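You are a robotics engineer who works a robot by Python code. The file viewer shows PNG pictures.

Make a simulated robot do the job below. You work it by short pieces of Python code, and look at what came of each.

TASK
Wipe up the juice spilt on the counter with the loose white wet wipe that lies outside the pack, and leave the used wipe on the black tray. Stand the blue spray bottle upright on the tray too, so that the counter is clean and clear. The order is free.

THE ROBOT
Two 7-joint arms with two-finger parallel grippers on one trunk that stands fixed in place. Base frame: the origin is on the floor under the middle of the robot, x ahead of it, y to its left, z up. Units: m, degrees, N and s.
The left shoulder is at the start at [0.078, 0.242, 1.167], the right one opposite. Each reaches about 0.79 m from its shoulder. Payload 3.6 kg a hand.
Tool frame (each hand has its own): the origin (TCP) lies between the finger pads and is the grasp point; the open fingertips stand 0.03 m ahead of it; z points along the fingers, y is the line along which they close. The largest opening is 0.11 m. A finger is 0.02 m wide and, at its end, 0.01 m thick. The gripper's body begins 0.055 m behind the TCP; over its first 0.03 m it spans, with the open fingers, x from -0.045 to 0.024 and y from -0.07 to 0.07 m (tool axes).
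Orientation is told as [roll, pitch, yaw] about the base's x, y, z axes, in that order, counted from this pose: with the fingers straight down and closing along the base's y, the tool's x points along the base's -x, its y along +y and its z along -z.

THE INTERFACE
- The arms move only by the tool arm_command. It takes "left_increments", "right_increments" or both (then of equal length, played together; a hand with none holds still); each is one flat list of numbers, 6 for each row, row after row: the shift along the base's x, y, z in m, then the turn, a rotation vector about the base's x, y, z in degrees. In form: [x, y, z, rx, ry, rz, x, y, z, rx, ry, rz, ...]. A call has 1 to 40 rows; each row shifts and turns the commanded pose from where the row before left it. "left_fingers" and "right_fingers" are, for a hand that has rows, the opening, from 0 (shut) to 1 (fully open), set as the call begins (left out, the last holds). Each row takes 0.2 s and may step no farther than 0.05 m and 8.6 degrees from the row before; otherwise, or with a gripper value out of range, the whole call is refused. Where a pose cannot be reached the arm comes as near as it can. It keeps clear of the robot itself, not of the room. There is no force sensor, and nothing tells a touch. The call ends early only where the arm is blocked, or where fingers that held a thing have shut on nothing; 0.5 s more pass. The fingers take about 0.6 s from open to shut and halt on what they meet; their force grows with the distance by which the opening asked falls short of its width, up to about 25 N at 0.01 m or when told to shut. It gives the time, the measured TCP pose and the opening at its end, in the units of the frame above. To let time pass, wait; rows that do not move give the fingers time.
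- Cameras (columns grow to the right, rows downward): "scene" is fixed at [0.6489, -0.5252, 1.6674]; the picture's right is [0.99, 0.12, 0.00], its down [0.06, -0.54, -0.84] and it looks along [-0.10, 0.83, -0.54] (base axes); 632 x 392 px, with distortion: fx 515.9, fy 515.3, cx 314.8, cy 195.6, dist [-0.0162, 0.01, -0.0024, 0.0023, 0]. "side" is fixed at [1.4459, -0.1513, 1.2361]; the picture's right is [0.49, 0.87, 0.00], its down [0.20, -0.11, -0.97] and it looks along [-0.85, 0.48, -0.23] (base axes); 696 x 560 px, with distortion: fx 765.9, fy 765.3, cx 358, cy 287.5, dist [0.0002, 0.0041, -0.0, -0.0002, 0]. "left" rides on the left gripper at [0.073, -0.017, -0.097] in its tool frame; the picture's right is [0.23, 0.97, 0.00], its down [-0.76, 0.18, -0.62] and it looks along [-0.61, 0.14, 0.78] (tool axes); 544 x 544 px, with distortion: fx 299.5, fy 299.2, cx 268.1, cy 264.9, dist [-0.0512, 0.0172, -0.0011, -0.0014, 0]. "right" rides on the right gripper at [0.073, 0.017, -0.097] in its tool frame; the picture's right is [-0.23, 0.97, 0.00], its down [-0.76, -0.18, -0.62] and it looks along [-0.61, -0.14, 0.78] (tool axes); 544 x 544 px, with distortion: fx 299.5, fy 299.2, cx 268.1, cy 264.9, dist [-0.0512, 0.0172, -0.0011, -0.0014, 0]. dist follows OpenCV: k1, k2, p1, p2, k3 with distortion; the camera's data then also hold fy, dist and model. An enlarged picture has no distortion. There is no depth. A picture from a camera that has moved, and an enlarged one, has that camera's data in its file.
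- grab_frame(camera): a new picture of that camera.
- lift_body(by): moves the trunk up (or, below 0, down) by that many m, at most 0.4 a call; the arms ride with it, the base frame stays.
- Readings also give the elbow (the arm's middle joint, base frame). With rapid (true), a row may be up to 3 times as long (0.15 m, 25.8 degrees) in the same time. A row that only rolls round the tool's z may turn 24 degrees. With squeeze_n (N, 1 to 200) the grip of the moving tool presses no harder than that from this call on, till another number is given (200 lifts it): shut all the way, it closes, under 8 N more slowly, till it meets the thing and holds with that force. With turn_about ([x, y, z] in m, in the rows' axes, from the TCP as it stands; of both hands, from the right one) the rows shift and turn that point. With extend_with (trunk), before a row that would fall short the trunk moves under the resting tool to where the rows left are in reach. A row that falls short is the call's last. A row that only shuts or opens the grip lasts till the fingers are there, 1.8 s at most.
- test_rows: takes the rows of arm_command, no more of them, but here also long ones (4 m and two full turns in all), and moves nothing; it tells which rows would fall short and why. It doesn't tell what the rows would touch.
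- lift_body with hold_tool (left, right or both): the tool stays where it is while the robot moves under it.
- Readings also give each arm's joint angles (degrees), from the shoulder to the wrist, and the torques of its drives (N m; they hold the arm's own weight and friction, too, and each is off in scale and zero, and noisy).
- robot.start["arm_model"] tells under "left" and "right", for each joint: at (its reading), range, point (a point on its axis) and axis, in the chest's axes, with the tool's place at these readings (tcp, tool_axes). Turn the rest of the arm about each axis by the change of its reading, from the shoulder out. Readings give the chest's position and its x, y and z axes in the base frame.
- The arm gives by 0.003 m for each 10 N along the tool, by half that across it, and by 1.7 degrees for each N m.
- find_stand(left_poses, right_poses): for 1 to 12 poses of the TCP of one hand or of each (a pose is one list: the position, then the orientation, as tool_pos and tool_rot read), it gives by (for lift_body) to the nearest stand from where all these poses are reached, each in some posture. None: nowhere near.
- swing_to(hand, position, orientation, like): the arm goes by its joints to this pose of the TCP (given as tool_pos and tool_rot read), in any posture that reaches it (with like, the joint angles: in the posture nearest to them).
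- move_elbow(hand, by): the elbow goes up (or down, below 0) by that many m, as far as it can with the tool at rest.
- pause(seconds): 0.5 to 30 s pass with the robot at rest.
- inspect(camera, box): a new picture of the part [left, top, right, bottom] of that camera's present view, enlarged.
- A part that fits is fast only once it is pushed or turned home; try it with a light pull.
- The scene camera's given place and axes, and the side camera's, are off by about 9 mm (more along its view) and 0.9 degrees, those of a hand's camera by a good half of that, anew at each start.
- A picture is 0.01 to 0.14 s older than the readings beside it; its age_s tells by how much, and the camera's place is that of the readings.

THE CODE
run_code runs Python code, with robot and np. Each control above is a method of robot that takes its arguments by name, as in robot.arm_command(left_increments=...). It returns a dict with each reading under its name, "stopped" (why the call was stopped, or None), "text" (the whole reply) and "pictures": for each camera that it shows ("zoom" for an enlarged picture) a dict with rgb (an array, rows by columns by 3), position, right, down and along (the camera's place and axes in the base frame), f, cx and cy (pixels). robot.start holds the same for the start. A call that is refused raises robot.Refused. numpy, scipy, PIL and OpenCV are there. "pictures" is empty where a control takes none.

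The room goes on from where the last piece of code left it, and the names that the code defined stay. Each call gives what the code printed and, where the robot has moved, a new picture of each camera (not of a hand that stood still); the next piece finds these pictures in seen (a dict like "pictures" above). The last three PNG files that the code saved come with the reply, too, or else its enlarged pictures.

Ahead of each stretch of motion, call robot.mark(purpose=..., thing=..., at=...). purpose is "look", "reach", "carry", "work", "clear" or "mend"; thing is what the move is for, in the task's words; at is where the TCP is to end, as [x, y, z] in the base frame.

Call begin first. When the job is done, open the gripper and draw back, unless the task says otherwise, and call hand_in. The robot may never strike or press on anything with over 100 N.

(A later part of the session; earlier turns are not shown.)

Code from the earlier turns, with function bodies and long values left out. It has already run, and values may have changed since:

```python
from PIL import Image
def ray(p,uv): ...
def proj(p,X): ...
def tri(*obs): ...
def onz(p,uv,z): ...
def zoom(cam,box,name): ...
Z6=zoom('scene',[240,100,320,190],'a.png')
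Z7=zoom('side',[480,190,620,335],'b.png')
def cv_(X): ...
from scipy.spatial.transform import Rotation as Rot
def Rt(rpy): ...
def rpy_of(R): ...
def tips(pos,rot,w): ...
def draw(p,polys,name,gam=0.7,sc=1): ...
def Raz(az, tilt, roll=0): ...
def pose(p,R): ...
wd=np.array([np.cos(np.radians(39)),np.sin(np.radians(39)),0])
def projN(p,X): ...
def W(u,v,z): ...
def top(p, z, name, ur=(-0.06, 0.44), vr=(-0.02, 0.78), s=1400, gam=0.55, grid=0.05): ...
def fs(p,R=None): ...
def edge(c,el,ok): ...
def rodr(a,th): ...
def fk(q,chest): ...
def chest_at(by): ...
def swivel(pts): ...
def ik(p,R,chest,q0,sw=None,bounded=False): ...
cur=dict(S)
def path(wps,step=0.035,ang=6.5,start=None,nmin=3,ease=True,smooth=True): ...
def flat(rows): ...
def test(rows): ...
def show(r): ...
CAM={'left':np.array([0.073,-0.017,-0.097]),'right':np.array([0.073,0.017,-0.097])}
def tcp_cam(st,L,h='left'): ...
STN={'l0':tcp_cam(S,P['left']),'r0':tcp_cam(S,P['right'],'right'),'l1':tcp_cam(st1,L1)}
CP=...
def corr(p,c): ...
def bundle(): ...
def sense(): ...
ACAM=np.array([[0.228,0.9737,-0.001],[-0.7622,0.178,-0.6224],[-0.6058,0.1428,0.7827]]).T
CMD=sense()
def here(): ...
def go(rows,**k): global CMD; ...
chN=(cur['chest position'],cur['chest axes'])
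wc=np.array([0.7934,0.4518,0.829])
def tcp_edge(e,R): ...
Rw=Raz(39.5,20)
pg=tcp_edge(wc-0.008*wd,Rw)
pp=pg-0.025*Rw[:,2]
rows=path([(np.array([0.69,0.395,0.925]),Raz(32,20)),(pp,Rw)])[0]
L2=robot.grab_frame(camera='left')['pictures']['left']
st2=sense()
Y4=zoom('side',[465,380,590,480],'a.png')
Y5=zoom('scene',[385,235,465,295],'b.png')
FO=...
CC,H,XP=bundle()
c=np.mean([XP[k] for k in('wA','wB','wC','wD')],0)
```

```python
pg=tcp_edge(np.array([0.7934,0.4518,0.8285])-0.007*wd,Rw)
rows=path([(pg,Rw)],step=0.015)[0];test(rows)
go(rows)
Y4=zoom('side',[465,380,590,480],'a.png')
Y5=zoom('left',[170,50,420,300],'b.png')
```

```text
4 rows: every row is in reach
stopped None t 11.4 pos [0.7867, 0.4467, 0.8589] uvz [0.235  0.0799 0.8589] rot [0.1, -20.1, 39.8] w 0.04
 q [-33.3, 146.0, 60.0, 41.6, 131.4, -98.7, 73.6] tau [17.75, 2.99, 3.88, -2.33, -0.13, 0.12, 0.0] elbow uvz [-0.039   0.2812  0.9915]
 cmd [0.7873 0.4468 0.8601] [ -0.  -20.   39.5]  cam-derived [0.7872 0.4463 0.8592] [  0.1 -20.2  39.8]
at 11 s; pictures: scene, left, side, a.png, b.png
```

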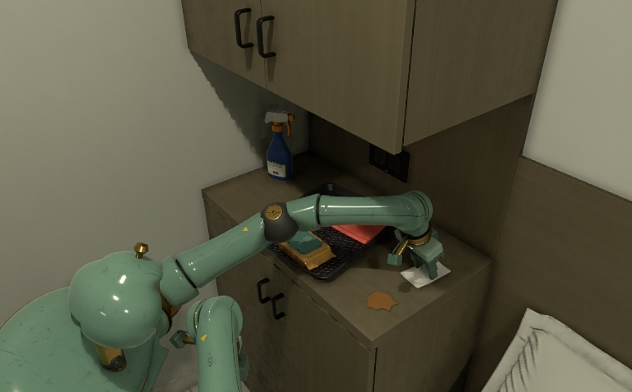

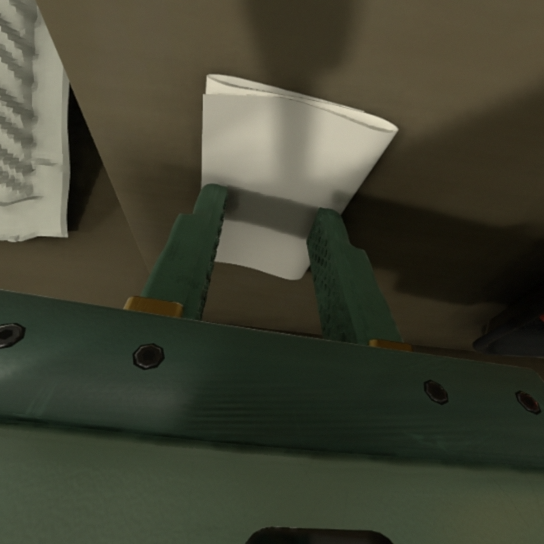

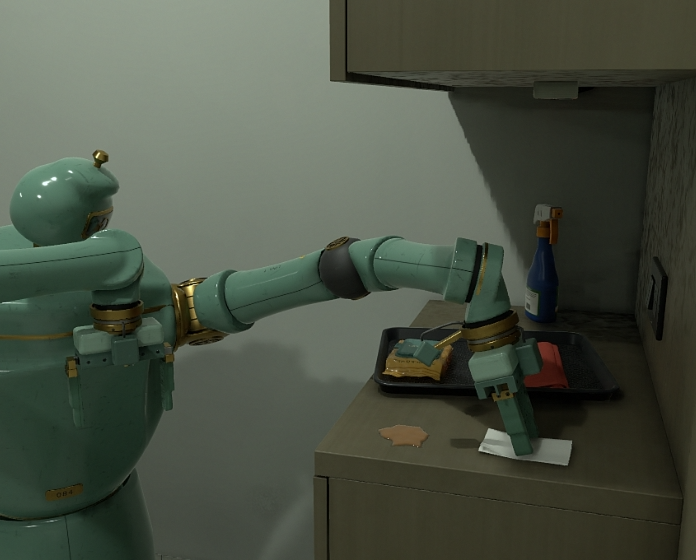

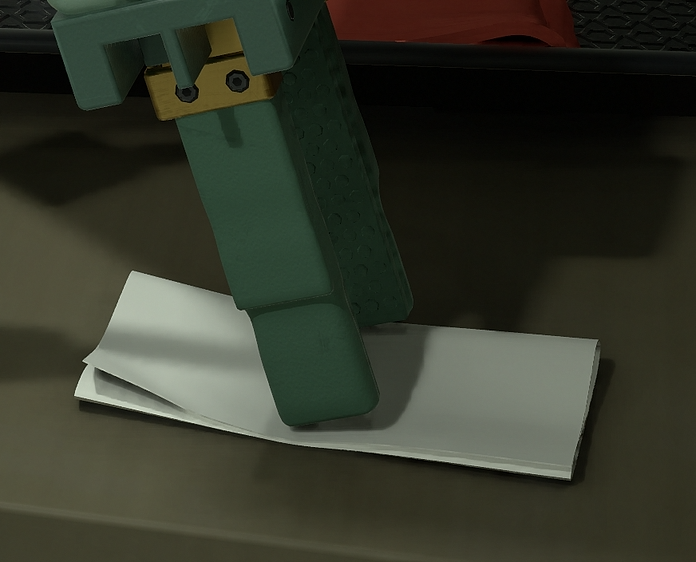

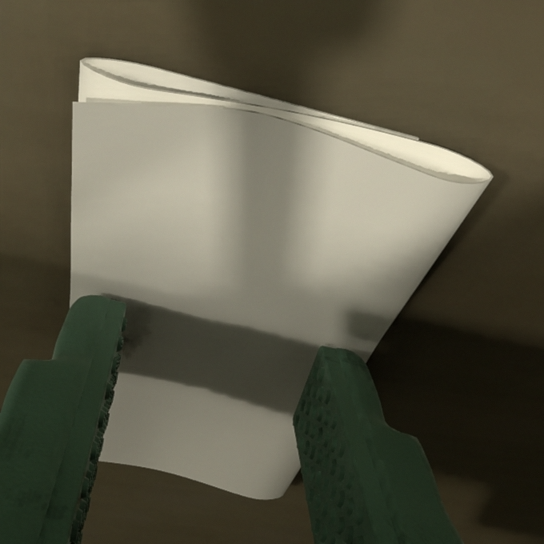

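```python
go(np.zeros((1,6)),left_fingers=0.0,squeeze_n=20)
Y4=zoom('side',[465,380,590,480],'a.png')
Y5=zoom('left',[170,50,420,300],'b.png')
Y6=zoom('scene',[385,235,465,295],'c.png')
```

```text
stopped None t 13.0 pos [0.7863, 0.4467, 0.859] uvz [0.2348 0.0802 0.859 ] rot [0.3, -20.0, 39.8] w 0.0022
 q [-33.3, 146.1, 59.9, 41.4, 131.6, -99.0, 73.5] tau [16.8, 2.35, 3.63, -2.28, -0.03, -0.04, -0.02] elbow uvz [-0.0387  0.2819  0.9938]
 cmd [0.7873 0.4468 0.8601] [ -0.  -20.   39.5]  cam-derived [0.7867 0.4464 0.8593] [  0.2 -20.   39.7]
at 13 s; pictures: scene, left, side, a.png, b.png, c.png
```

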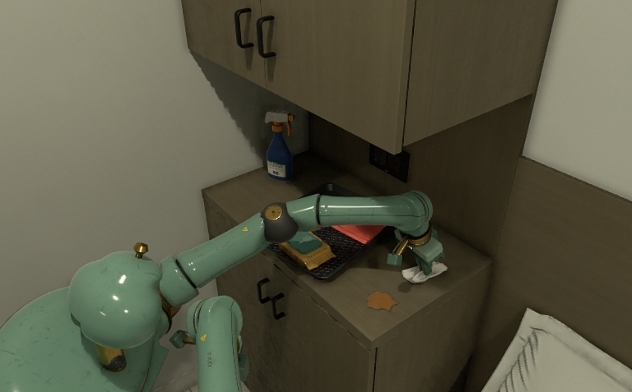

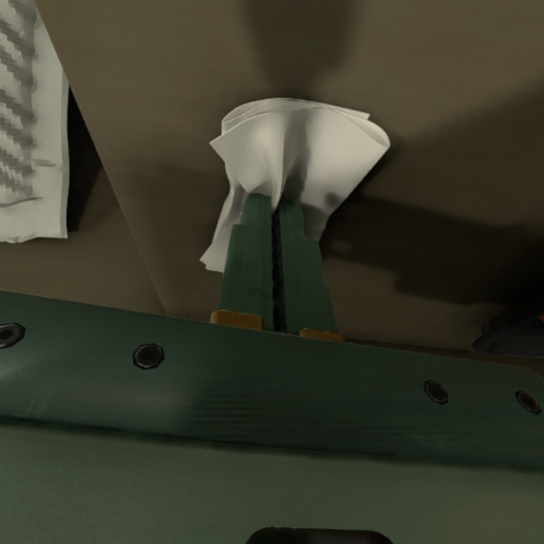

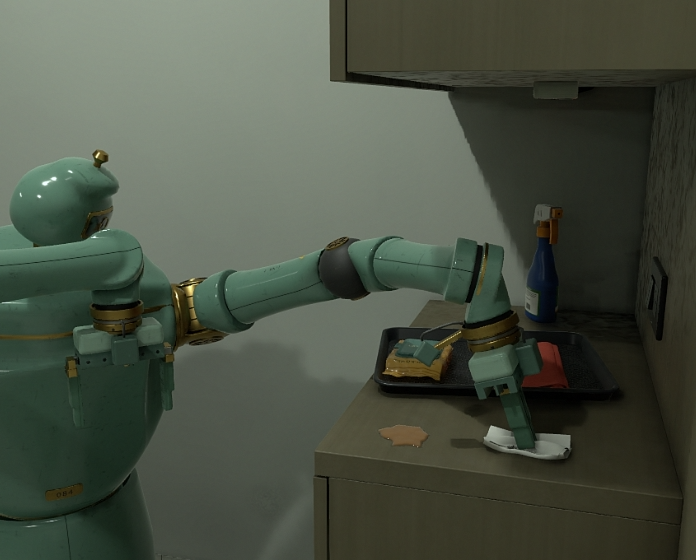

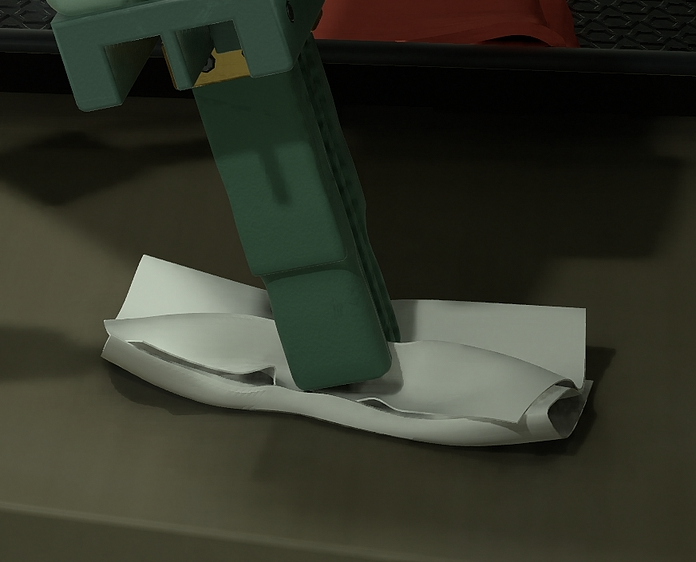

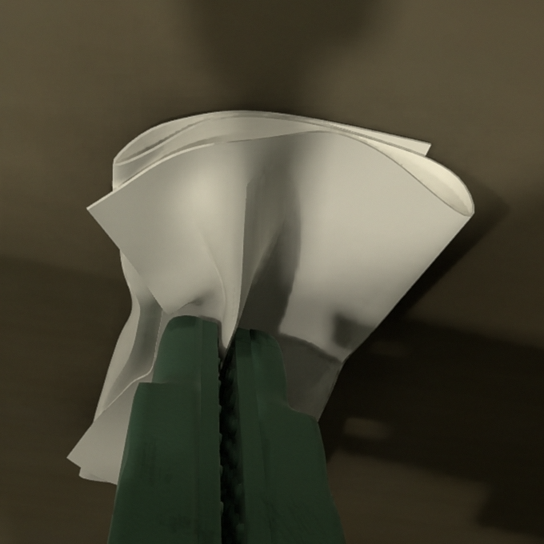

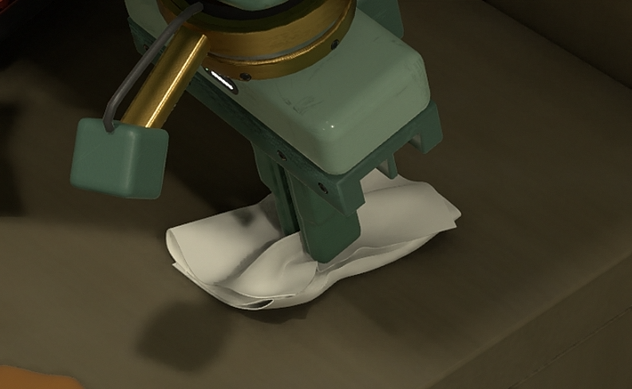

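```python
zE=0.8285
def E_(u,v,z=None,R=None):
    R=Rw if R is None else R
    return (tcp_edge(W(u,v,zE if z is None else z),R),R)
rows=path([E_(0.062,0.076)],step=0.018)[0];test(rows)
robot.mark(purpose='work',thing='juice spilt on the counter',at=flat(E_(0.062,0.076)[0]))
go(rows)
Y4=zoom('side',[330,375,470,475],'a.png')
Y6=zoom('scene',[335,260,425,330],'c.png')
```

```text
12 rows: every row is in reach
stopped None t 15.7 pos [0.6681, 0.3216, 0.8596] uvz [0.0627 0.0753 0.8596] rot [0.2, -20.1, 39.9] w 0.0022
 q [-13.7, 135.9, 52.1, 95.4, 131.1, -98.7, 111.4] tau [11.78, 3.38, 4.92, -1.9, 0.56, 0.15, -0.02] elbow uvz [-0.0564  0.3659  1.0476]
 cmd [0.6664 0.321  0.8601] [ -0.  -20.   39.5]  cam-derived [0.6689 0.3212 0.8591] [  0.2 -20.1  39.7]
at 16 s; pictures: scene, left, side, a.png, c.png
```

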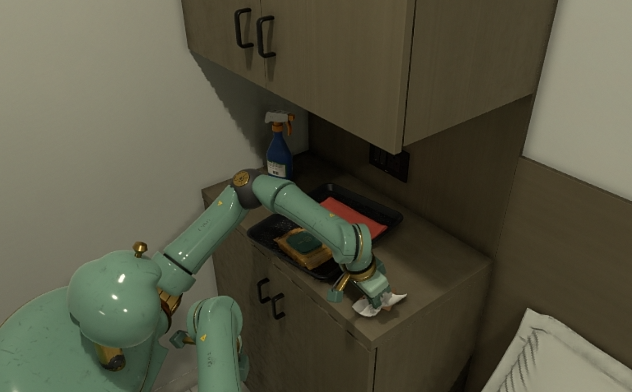

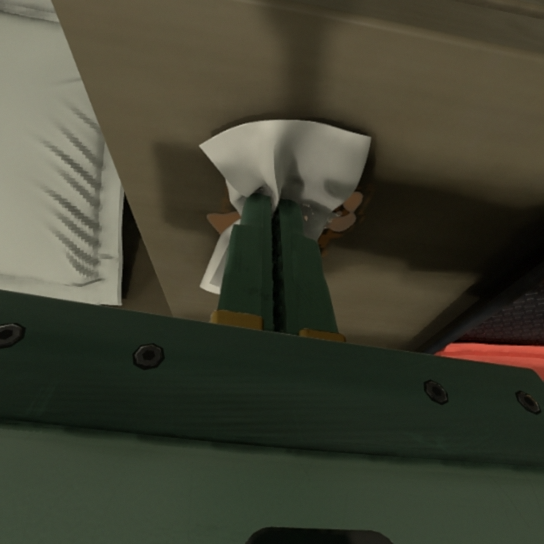

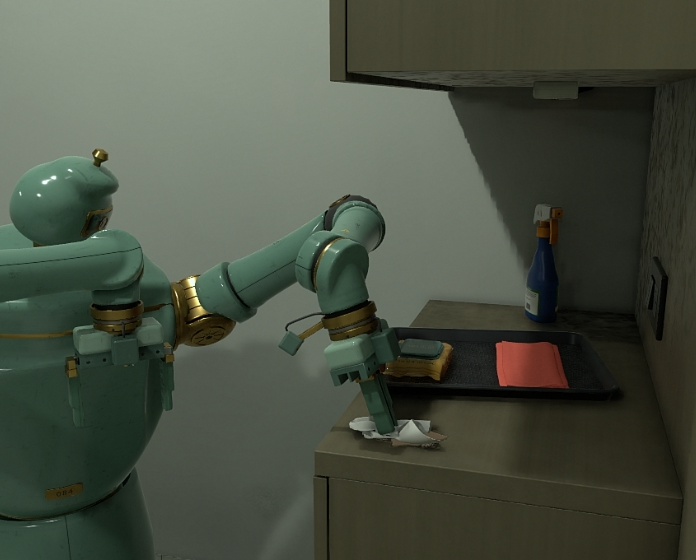

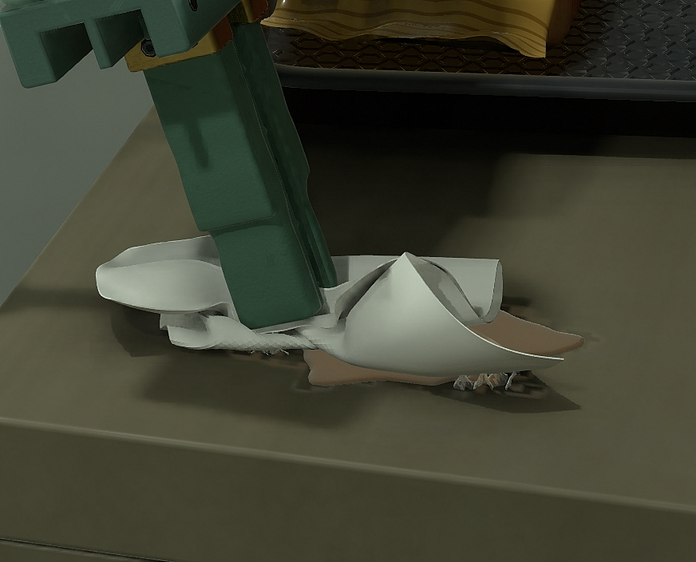

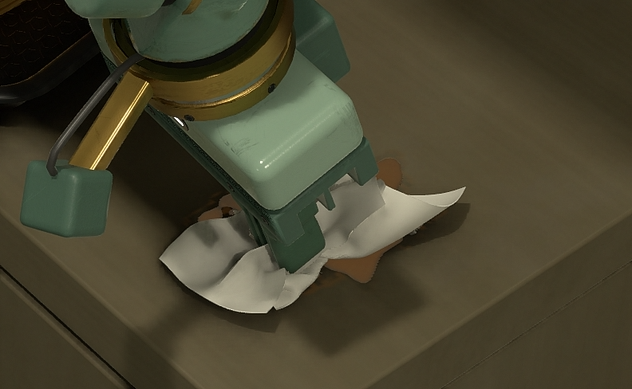

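```python
wp=[(0.056,0.088),(0.068,0.101),(0.118,0.101),(0.131,0.085),(0.131,0.064),(0.120,0.050),(0.072,0.048),(0.058,0.060),(0.066,0.072),(0.175,0.074)]
rows=path([E_(*w) for w in wp],step=0.013)[0];test(rows)
robot.mark(purpose='work',thing='juice spilt on the counter',at=flat(E_(*wp[-1])[0]))
go(rows)
Y4=zoom('side',[355,385,515,480],'a.png')
Y6=zoom('scene',[350,262,440,325],'c.png')
```

```text
28 rows: every row is in reach
stopped None t 21.6 pos [0.7463, 0.3983, 0.8603] uvz [0.1722 0.0742 0.8603] rot [0.2, -20.0, 39.7] w 0.0022
 q [-23.9, 140.1, 53.8, 66.8, 131.0, -96.7, 88.9] tau [15.27, 3.73, 5.03, -2.61, -0.3, 0.21, -0.02] elbow uvz [-0.044   0.3264  1.0167]
 cmd [0.7478 0.3995 0.8601] [  0.  -20.   39.5]  cam-derived [0.7471 0.3984 0.859 ] [  0.2 -19.9  39.7]
at 22 s; pictures: scene, left, side, a.png, c.png
```

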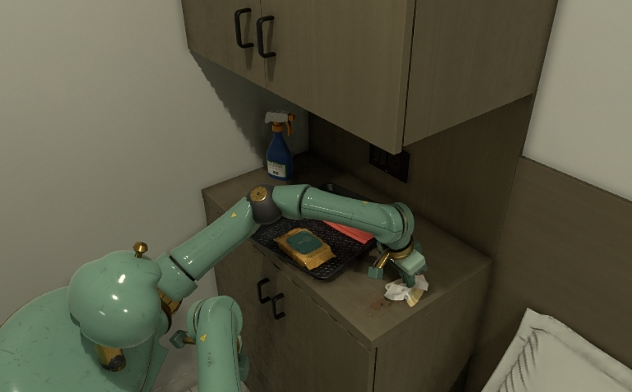

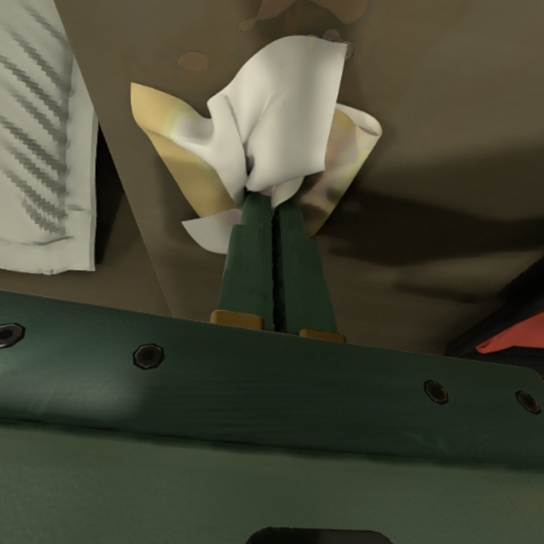

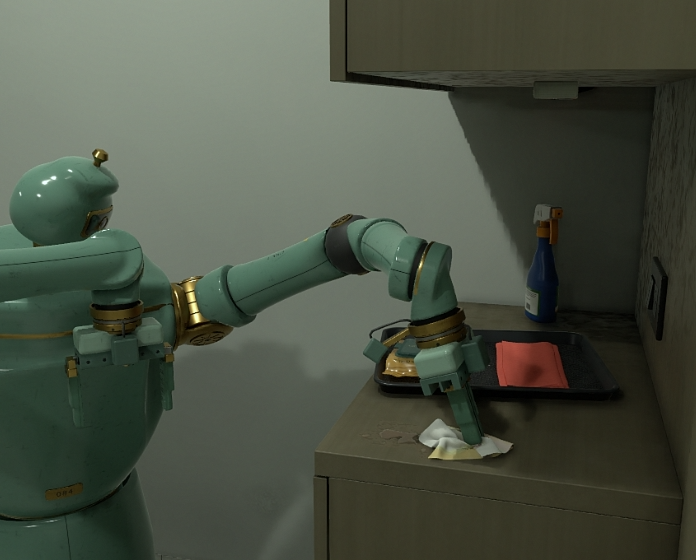

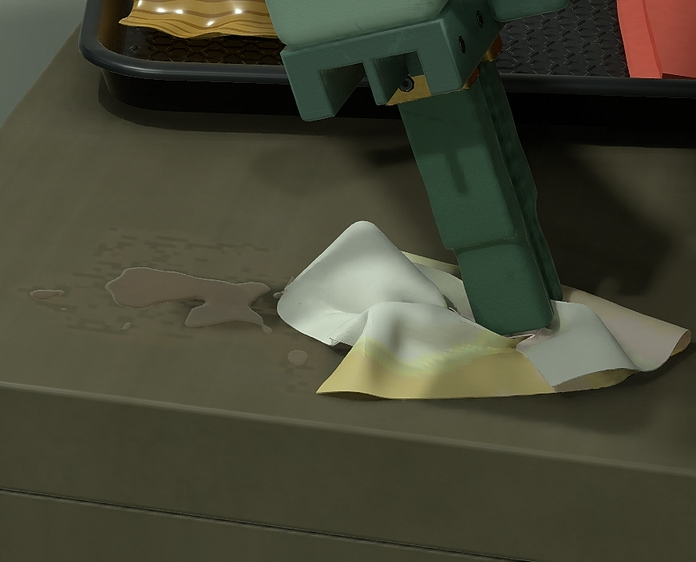

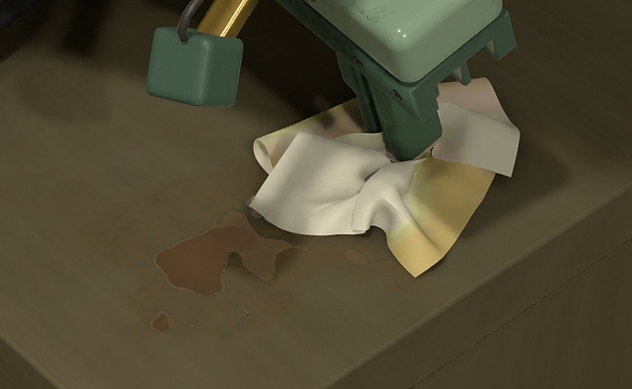

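```python
def spillmap():
    a=corr(robot.inspect(camera='scene',box=[335,262,440,335])['pictures']['zoom'],CC['scene'])
    b=corr(robot.inspect(camera='side',box=[320,385,510,480])['pictures']['zoom'],CC['side'])
    ims=[top(p,H,None,ur=(0,0.22),vr=(0,0.17),s=3500,gam=0.7,grid=0.05) for p in (a,b)]
    ims=[np.clip((i.astype(float)-np.median(i))*2.0+128,0,255).astype(np.uint8) for i in ims]
    Image.fromarray(np.hstack(ims)).save('m.png');return a,b
_=spillmap()
```

```text
at 22 s; pictures: m.png
```

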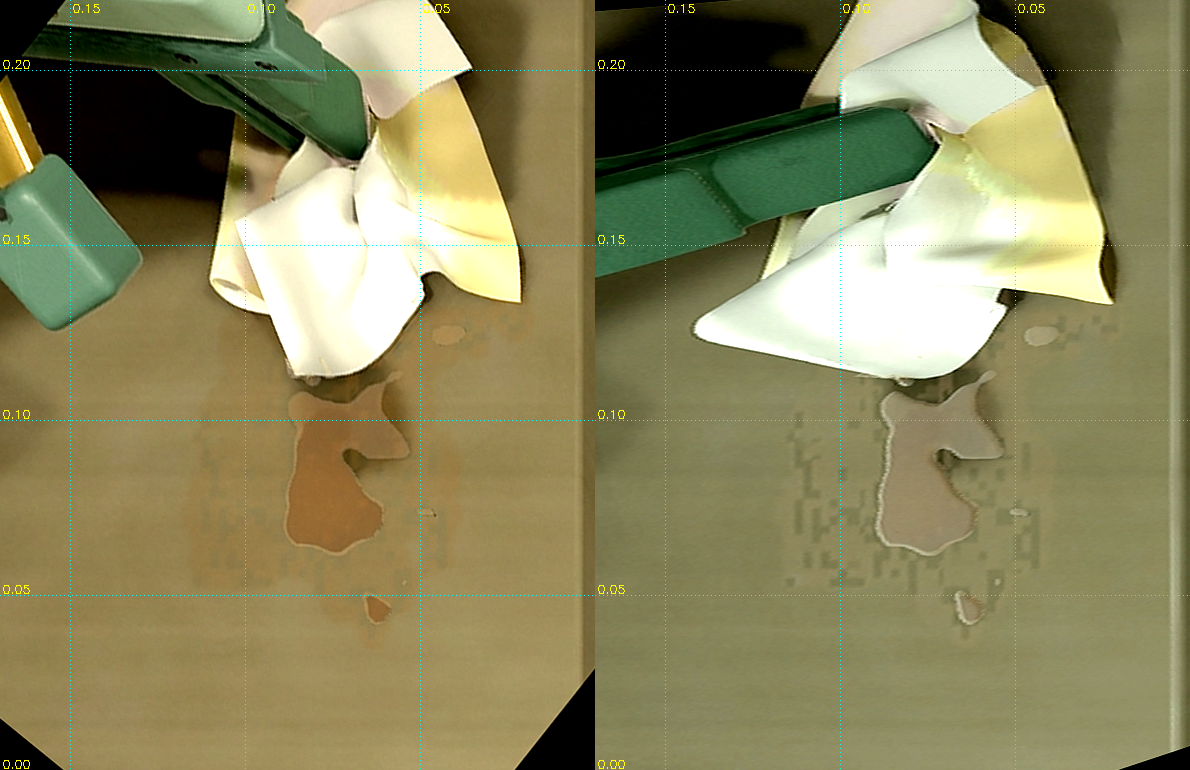

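```python
wp=[(0.11,0.072),(0.055,0.072),(0.044,0.058),(0.056,0.046),(0.062,0.06),(0.064,0.108),(0.080,0.106),(0.082,0.046),(0.098,0.046),(0.100,0.104),(0.116,0.100),(0.122,0.040),(0.140,0.045),(0.195,0.075)]
rows=path([E_(*w) for w in wp],step=0.0105)[0];print(len(rows))
robot.mark(purpose='work',thing='juice spilt on the counter',at=flat(E_(*wp[-1])[0]))
k=14
go(rows[:k]);
if len(rows)-k>40: go(rows[k:k+40]);go(rows[k+40:])
else: go(rows[k:])
_=spillmap()
Y4=zoom('side',[370,385,540,480],'a.png')
```

```text
52
stopped None t 24.6 pos [0.6664, 0.2982, 0.8596] uvz [0.045  0.06   0.8596] rot [0.4, -20.1, 39.8] w 0.0022
 q [-12.8, 139.4, 51.5, 96.0, 132.8, -97.6, 113.8] tau [12.99, 2.66, 5.67, -2.56, 0.0, 0.31, -0.01] elbow uvz [-0.0616  0.3512  1.0544]
 cmd [0.6664 0.2956 0.8601] [  0.  -20.   39.5]  cam-derived [0.6677 0.2957 0.86  ] [  0.4 -20.1  39.7]
stopped None t 32.5 pos [0.7602, 0.4139, 0.8594] uvz [0.1931 0.0754 0.8594] rot [0.1, -19.8, 39.7] w 0.0022
 q [-27.3, 141.5, 56.6, 59.2, 130.8, -97.8, 84.3] tau [16.58, 3.61, 4.67, -2.48, -0.32, 0.14, 0.0] elbow uvz [-0.0419  0.3154  1.0112]
 cmd [0.7612 0.4144 0.8601] [  0.  -20.   39.5]  cam-derived [0.7616 0.4138 0.8597] [  0.1 -19.9  39.7]
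at 33 s; pictures: scene, left, side, m.png, a.png
```

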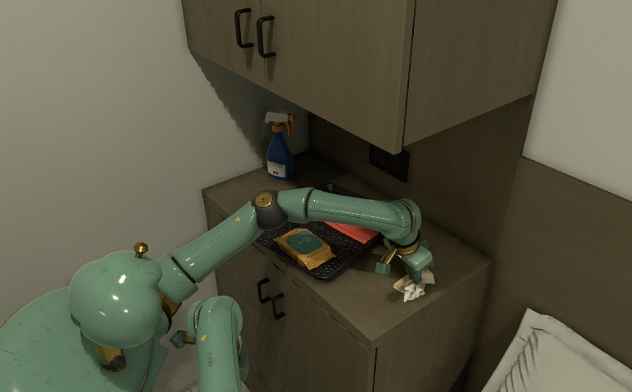

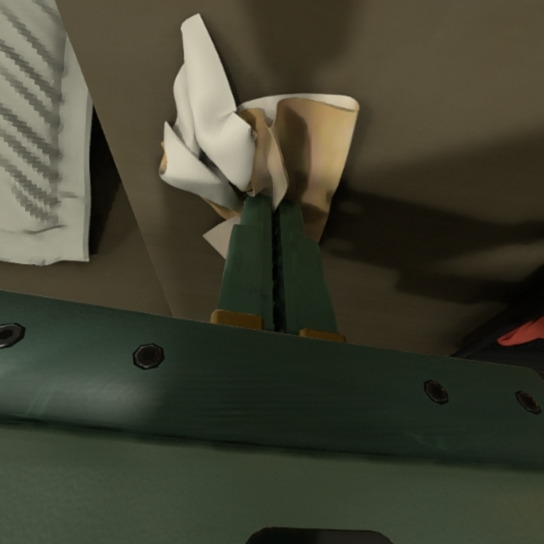

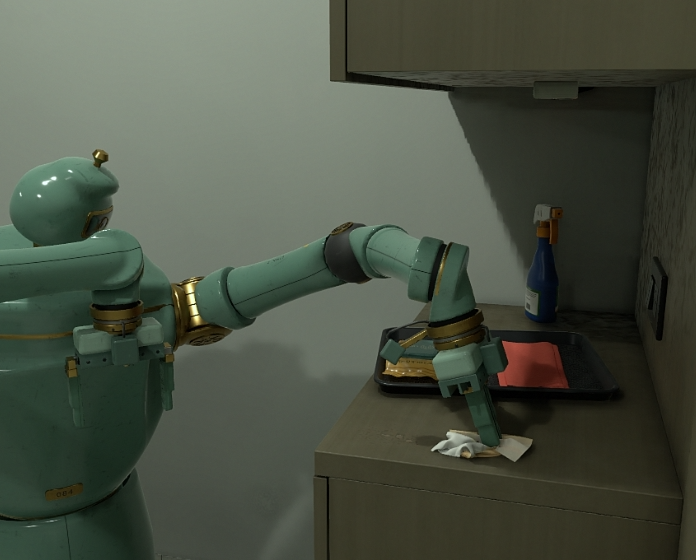

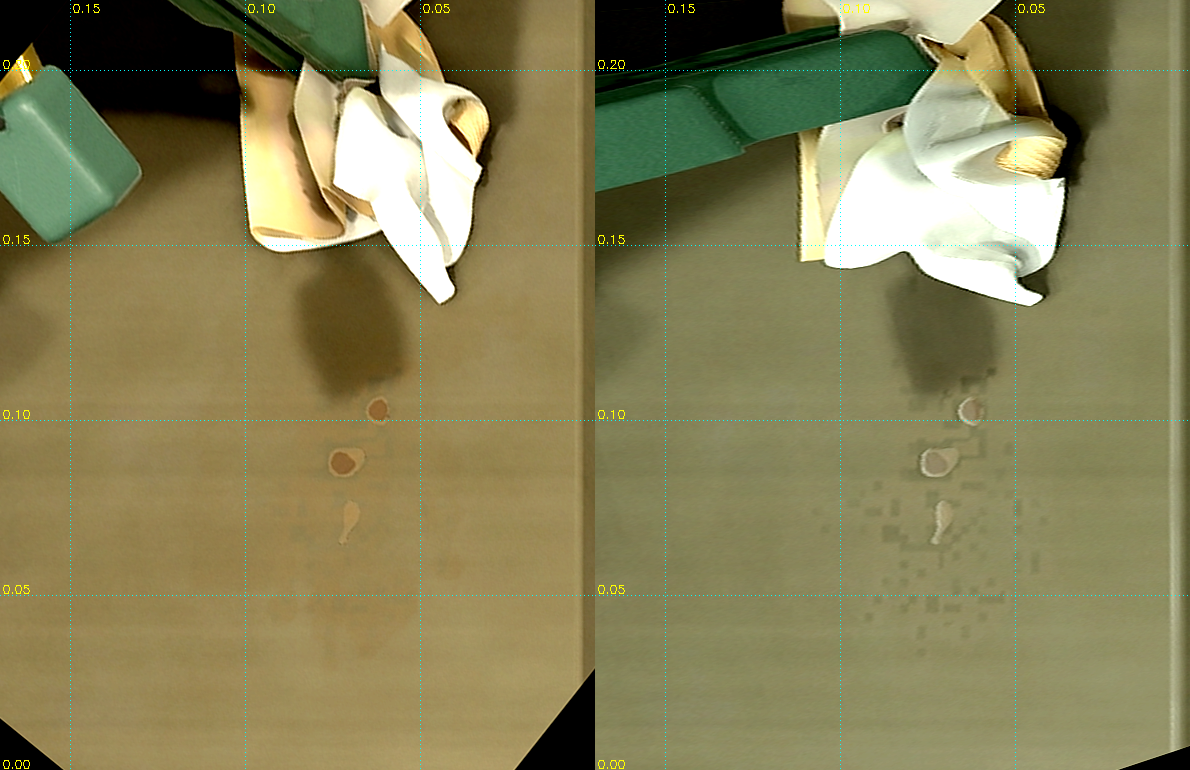

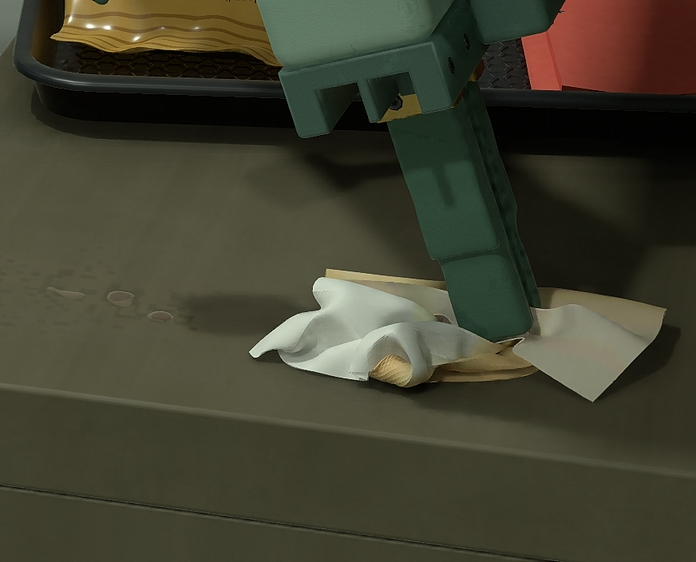

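```python
wp=[(0.115,0.062),(0.088,0.069),(0.042,0.069),(0.040,0.056),(0.108,0.058),(0.112,0.074),(0.050,0.078),(0.050,0.092),(0.125,0.14)]
rows=path([E_(*w) for w in wp],step=0.0115)[0];test(rows)
robot.mark(purpose='work',thing='juice spilt on the counter',at=flat(E_(*wp[-1])[0]))
go(rows)
_=spillmap()
Y4=zoom('side',[345,385,515,480],'a.png')
```

```text
39 rows: every row is in reach
stopped None t 40.6 pos [0.6652, 0.4098, 0.8589] uvz [0.123  0.1397 0.8589] rot [0.1, -19.8, 39.7] w 0.0022
 q [-12.3, 126.2, 50.2, 91.3, 128.3, -100.5, 99.8] tau [12.01, 5.8, 5.73, -2.3, -0.34, 0.08, 0.02] elbow uvz [-0.0512  0.4101  1.0247]
 cmd [0.6657 0.4108 0.8601] [  0.  -20.   39.5]  cam-derived [0.6648 0.4089 0.8598] [  0.1 -19.9  39.6]
at 41 s; pictures: scene, left, side, m.png, a.png
```

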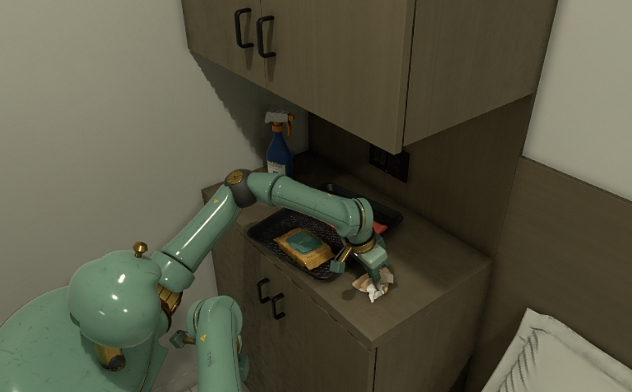

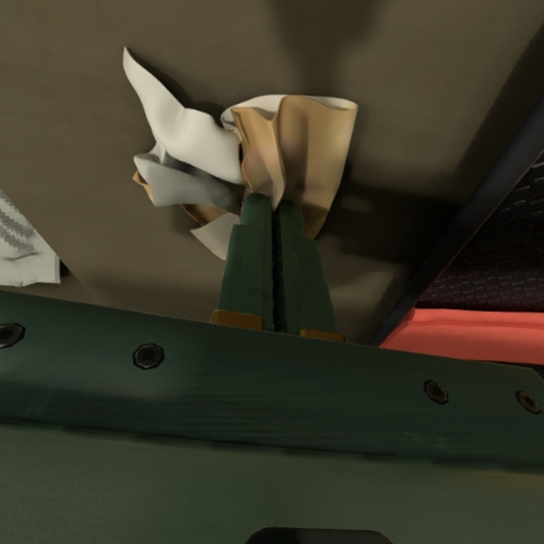

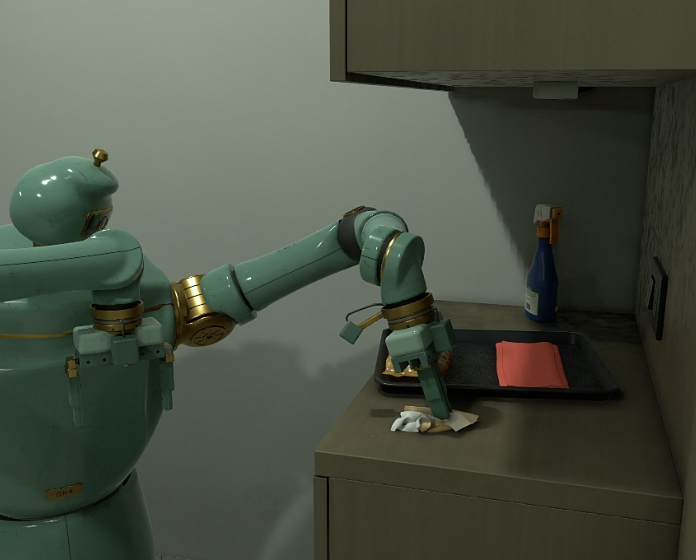

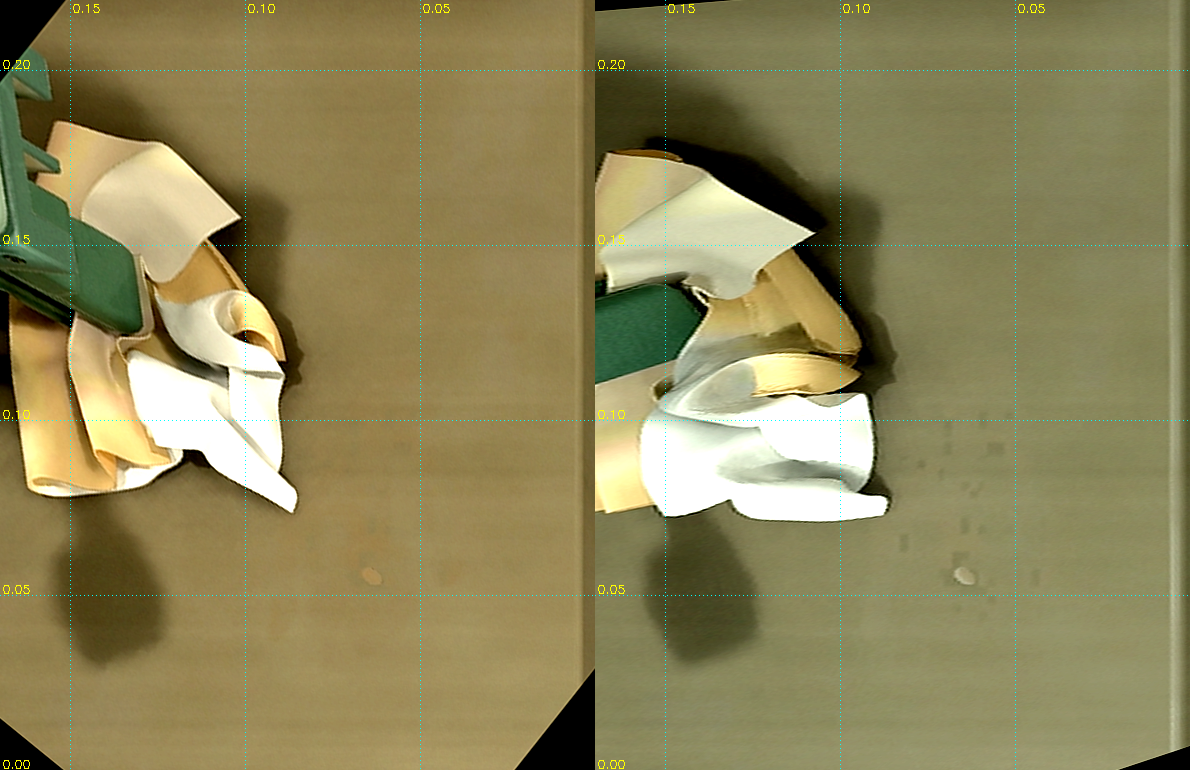

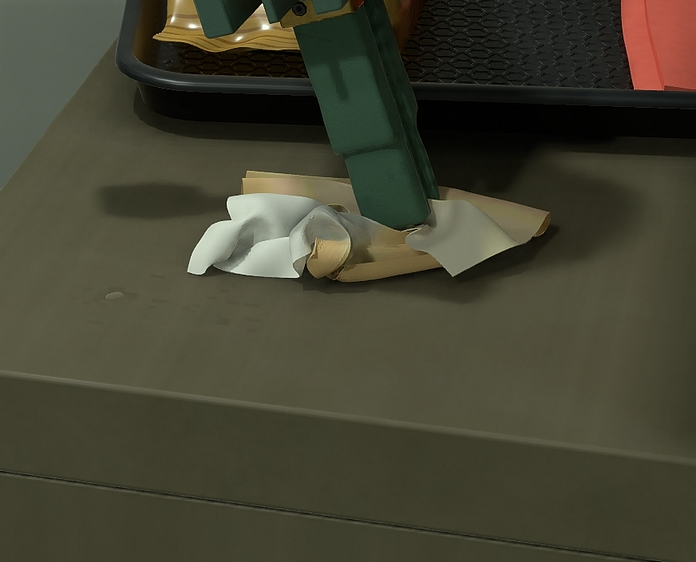

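```python
wp=[(0.092,0.068),(0.046,0.062),(0.050,0.054),(0.060,0.066),(0.085,0.11)]
wps=[E_(*w) for w in wp]+[E_(0.10,0.13,0.845)]
rowsA,pA,rA=path(wps,step=0.0095,ease=False)
Rl=Raz(15,18)
rowsB=path([E_(0.125,0.175,0.905,Rl)],start=wps[-1],step=0.022)[0]
rows=np.r_[rowsA,rowsB];test(rows)
Rd=Raz(-42,15)
rowsC=path([E_(0.16,0.30,0.915,Rd),E_(0.16,0.30,0.845,Rd)],start=E_(0.125,0.175,0.905,Rl))[0]
test(np.r_[[rowsA.sum(0)],rowsB,rowsC])
robot.mark(purpose='work',thing='juice spilt on the counter',at=flat(E_(0.125,0.175,0.905,Rl)[0]))
go(rows)
_=spillmap()
Y4=zoom('side',[345,330,525,480],'a.png')
```

```text
31 rows: every row is in reach
20 rows: every row is in reach
stopped None t 47.3 pos [0.6415, 0.4348, 0.9369] uvz [0.124  0.1742 0.9369] rot [0.3, -18.0, 15.1] w 0.0022
 q [-6.6, 121.6, 57.6, 84.2, 140.4, -113.3, 72.1] tau [11.65, 7.01, 5.98, -1.8, -0.18, 0.18, -0.01] elbow uvz [-0.0576  0.4442  1.0223]
 cmd [0.6419 0.4362 0.9366] [  0. -18.  15.]  cam-derived [0.6433 0.4341 0.9363] [  0.3 -17.9  15.1]
at 49 s; pictures: scene, left, side, m.png, a.png
```

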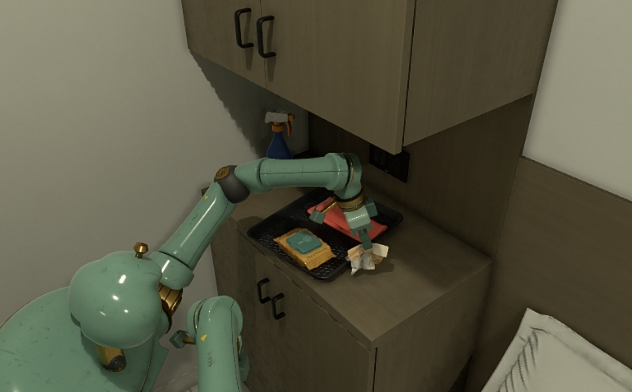

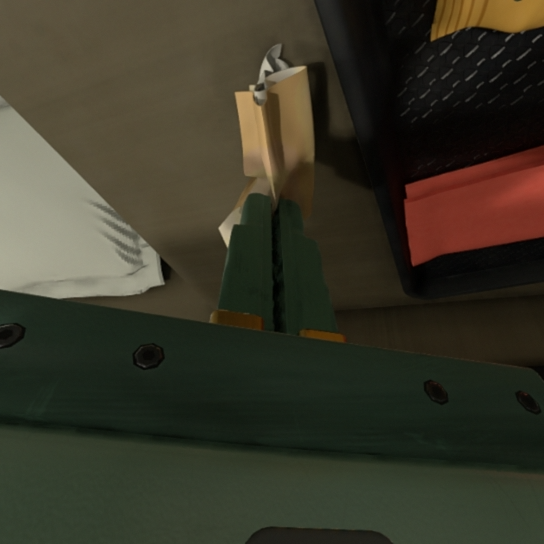

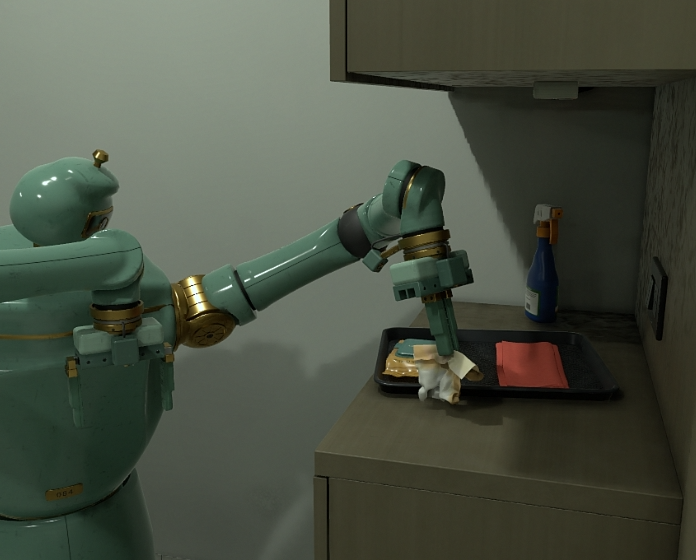

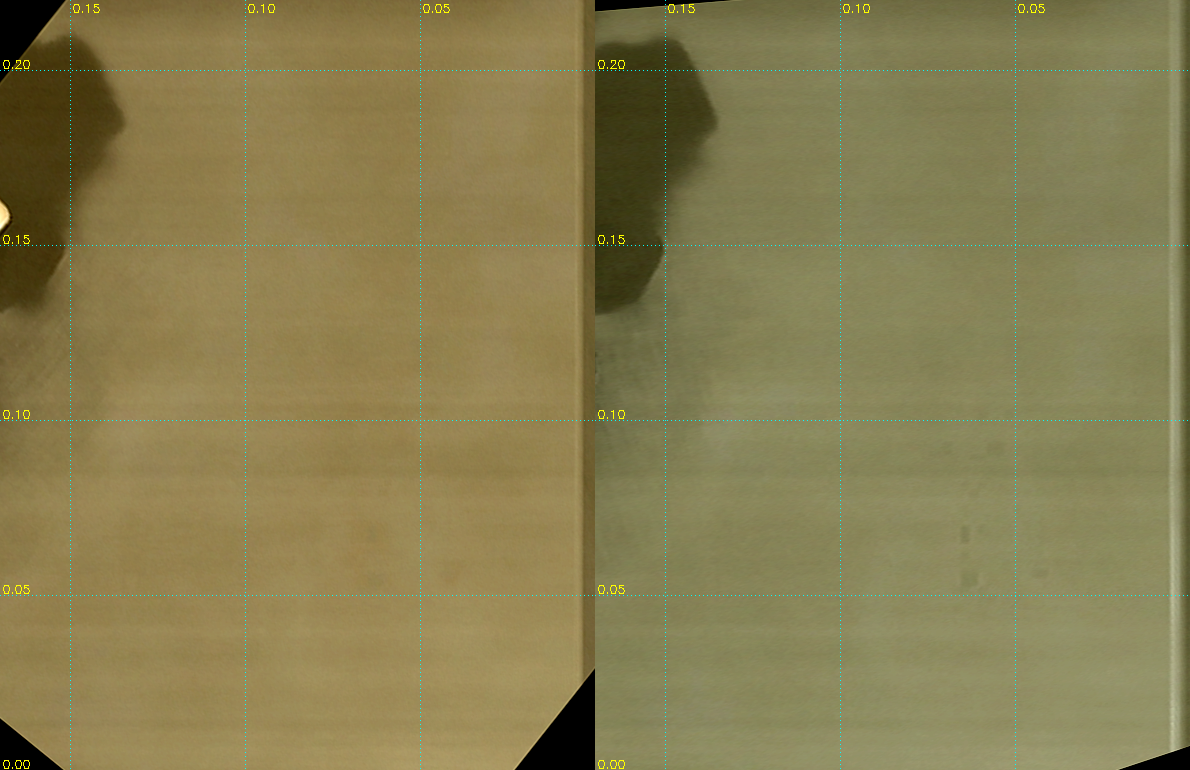

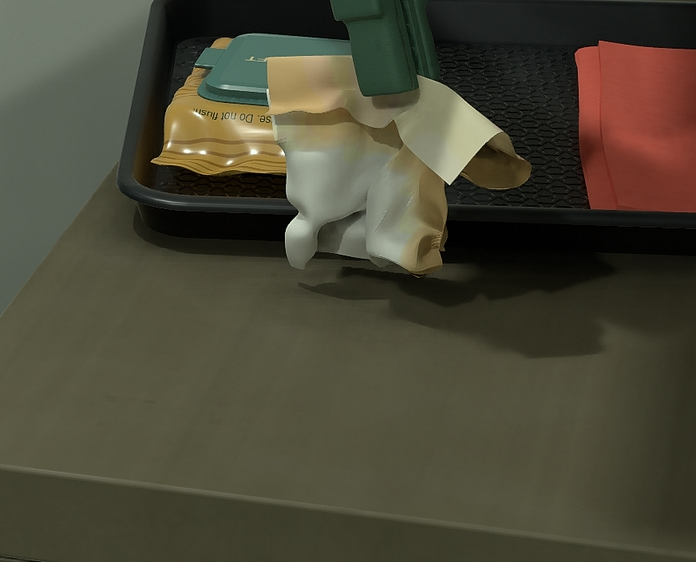

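```python
Rd=Raz(-42,15)
wps=[E_(0.135,0.195,0.945,Raz(-2,17)),E_(0.146,0.285,0.945,Raz(-36,15)),E_(0.143,0.298,0.905,Rd),E_(0.155,0.298,0.872,Rd),E_(0.166,0.298,0.850,Rd)]
rows=path(wps,step=0.022,ang=6)[0];test(rows)
robot.mark(purpose='carry',thing='used wipe',at=flat(wps[-1][0]))
go(rows)
Y4=zoom('side',[400,310,550,410],'a.png')
Y6=zoom('scene',[290,205,390,280],'b.png')
```

```text
15 rows: every row is in reach
stopped None t 53.3 pos [0.5843, 0.5488, 0.8796] uvz [0.1641 0.2952 0.8796] rot [0.2, -14.7, -41.8] w 0.0021
 q [-14.3, 105.2, 65.9, 72.9, 150.3, -126.8, 2.8] tau [10.05, 8.79, 6.03, -0.19, 0.24, 0.16, -0.02] elbow uvz [-0.0587  0.4998  0.9547]
 cmd [0.5851 0.5508 0.8816] [ -0. -15. -42.]  cam-derived [0.5845 0.5482 0.8795] [  0.1 -14.8 -42. ]
at 54 s; pictures: scene, left, side, a.png, b.png
```

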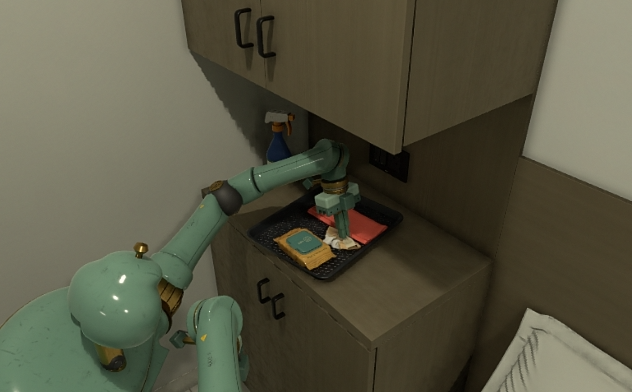

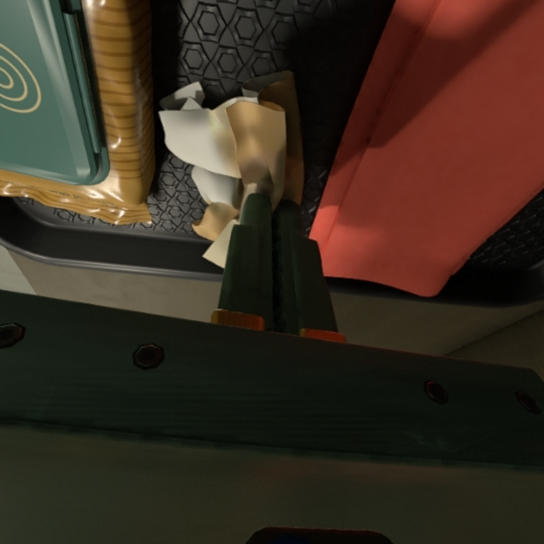

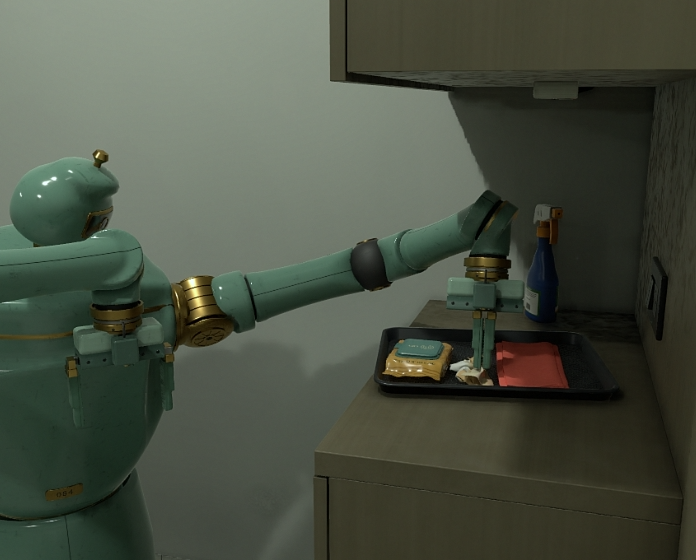

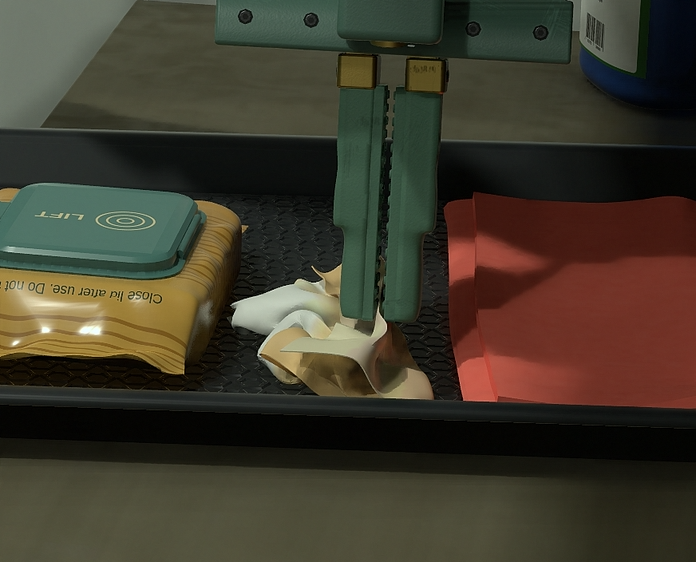

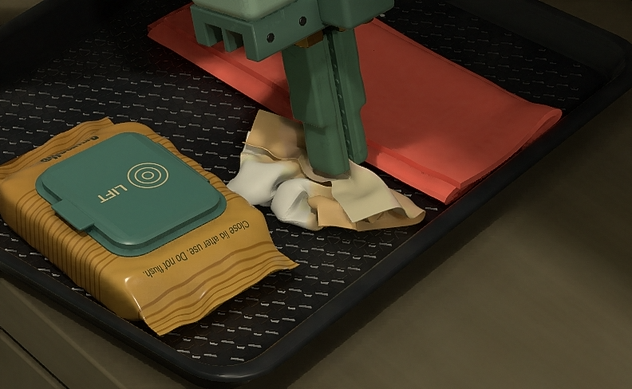

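```python
z6=corr(Z6,CC['scene']);z7=corr(Z7,CC['side'])
for k,(a,b) in dict(noz=((376,75),(383,92)),collar=((305.5,117),(324,161)),neck=((307,150),(327,205)),hb=((274,41),(312,53)),trig=((357,152),(362,208)),base=((318,325),(314,492)),sh=((314,240),(320.5,350))).items():
    X,e=tri((z6,a),(z7,b));print(k,X,cv_(X),e);XP['b'+k]=X
bc=XP['bbase'].copy()
for z,a,b in((z6,(259,245),(369,245)),(z7,(258,350),(383,350))):
    o,d1=ray(z,a);_,d2=ray(z,b);D=np.linalg.norm(bc-o);print('width',np.linalg.norm(d1-d2)*D,'view az',np.degrees(np.arctan2(d1[1]+d2[1],d1[0]+d2[0])))
d=XP['bnoz']-XP['bneck'];print('nozzle az',np.degrees(np.arctan2(d[1],d[0])),np.hypot(*d[:2]))
def ring(c,z,az,a,b,n=2.5):
    t=np.linspace(0,2*np.pi,48,endpoint=False);x=a*np.sign(np.cos(t))*abs(np.cos(t))**(2/n);y=b*np.sign(np.sin(t))*abs(np.sin(t))**(2/n);ca,sa=np.cos(np.radians(az)),np.sin(np.radians(az))
    return np.stack([c[0]+ca*x-sa*y,c[1]+sa*x+ca*y,z+0*x],1)
pl=[ring(bc,z,-15,.041,.025) for z in(H+.003,H+.04,H+.08)]
draw(z6,pl,'a.png',0.5,2);draw(z7,pl,'b.png',0.5,1.5)
```

```text
noz [0.4157 0.8486 1.0403] [0.2569 0.6264 1.0403] [0.0005, 0.0005]
collar [0.3624 0.8647 0.9988] [0.2306 0.6755 0.9988] [0.0007, 0.0007]
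neck [0.3626 0.8667 0.9749] [0.2321 0.6768 0.9749] [0.0015, 0.0015]
hb [0.341  0.8732 1.0497] [0.2215 0.6966 1.0497] [0.0018, 0.0018]
trig [0.4002 0.854  0.981 ] [0.2497 0.6412 0.981 ] [0.001, 0.001]
base [0.3627 0.8706 0.8292] [0.235  0.6795 0.8292] [0.0002, 0.0002]
sh [0.3638 0.8675 0.9026] [0.2336 0.6765 0.9026] [0.0009, 0.0009]
width 0.08062112989638798 view az 101.76340766408556
width 0.061151201042791675 view az 136.64499398698436
nozzle az -18.825467706012745 0.05617083422278579
at 54 s; pictures: a.png, b.png
```

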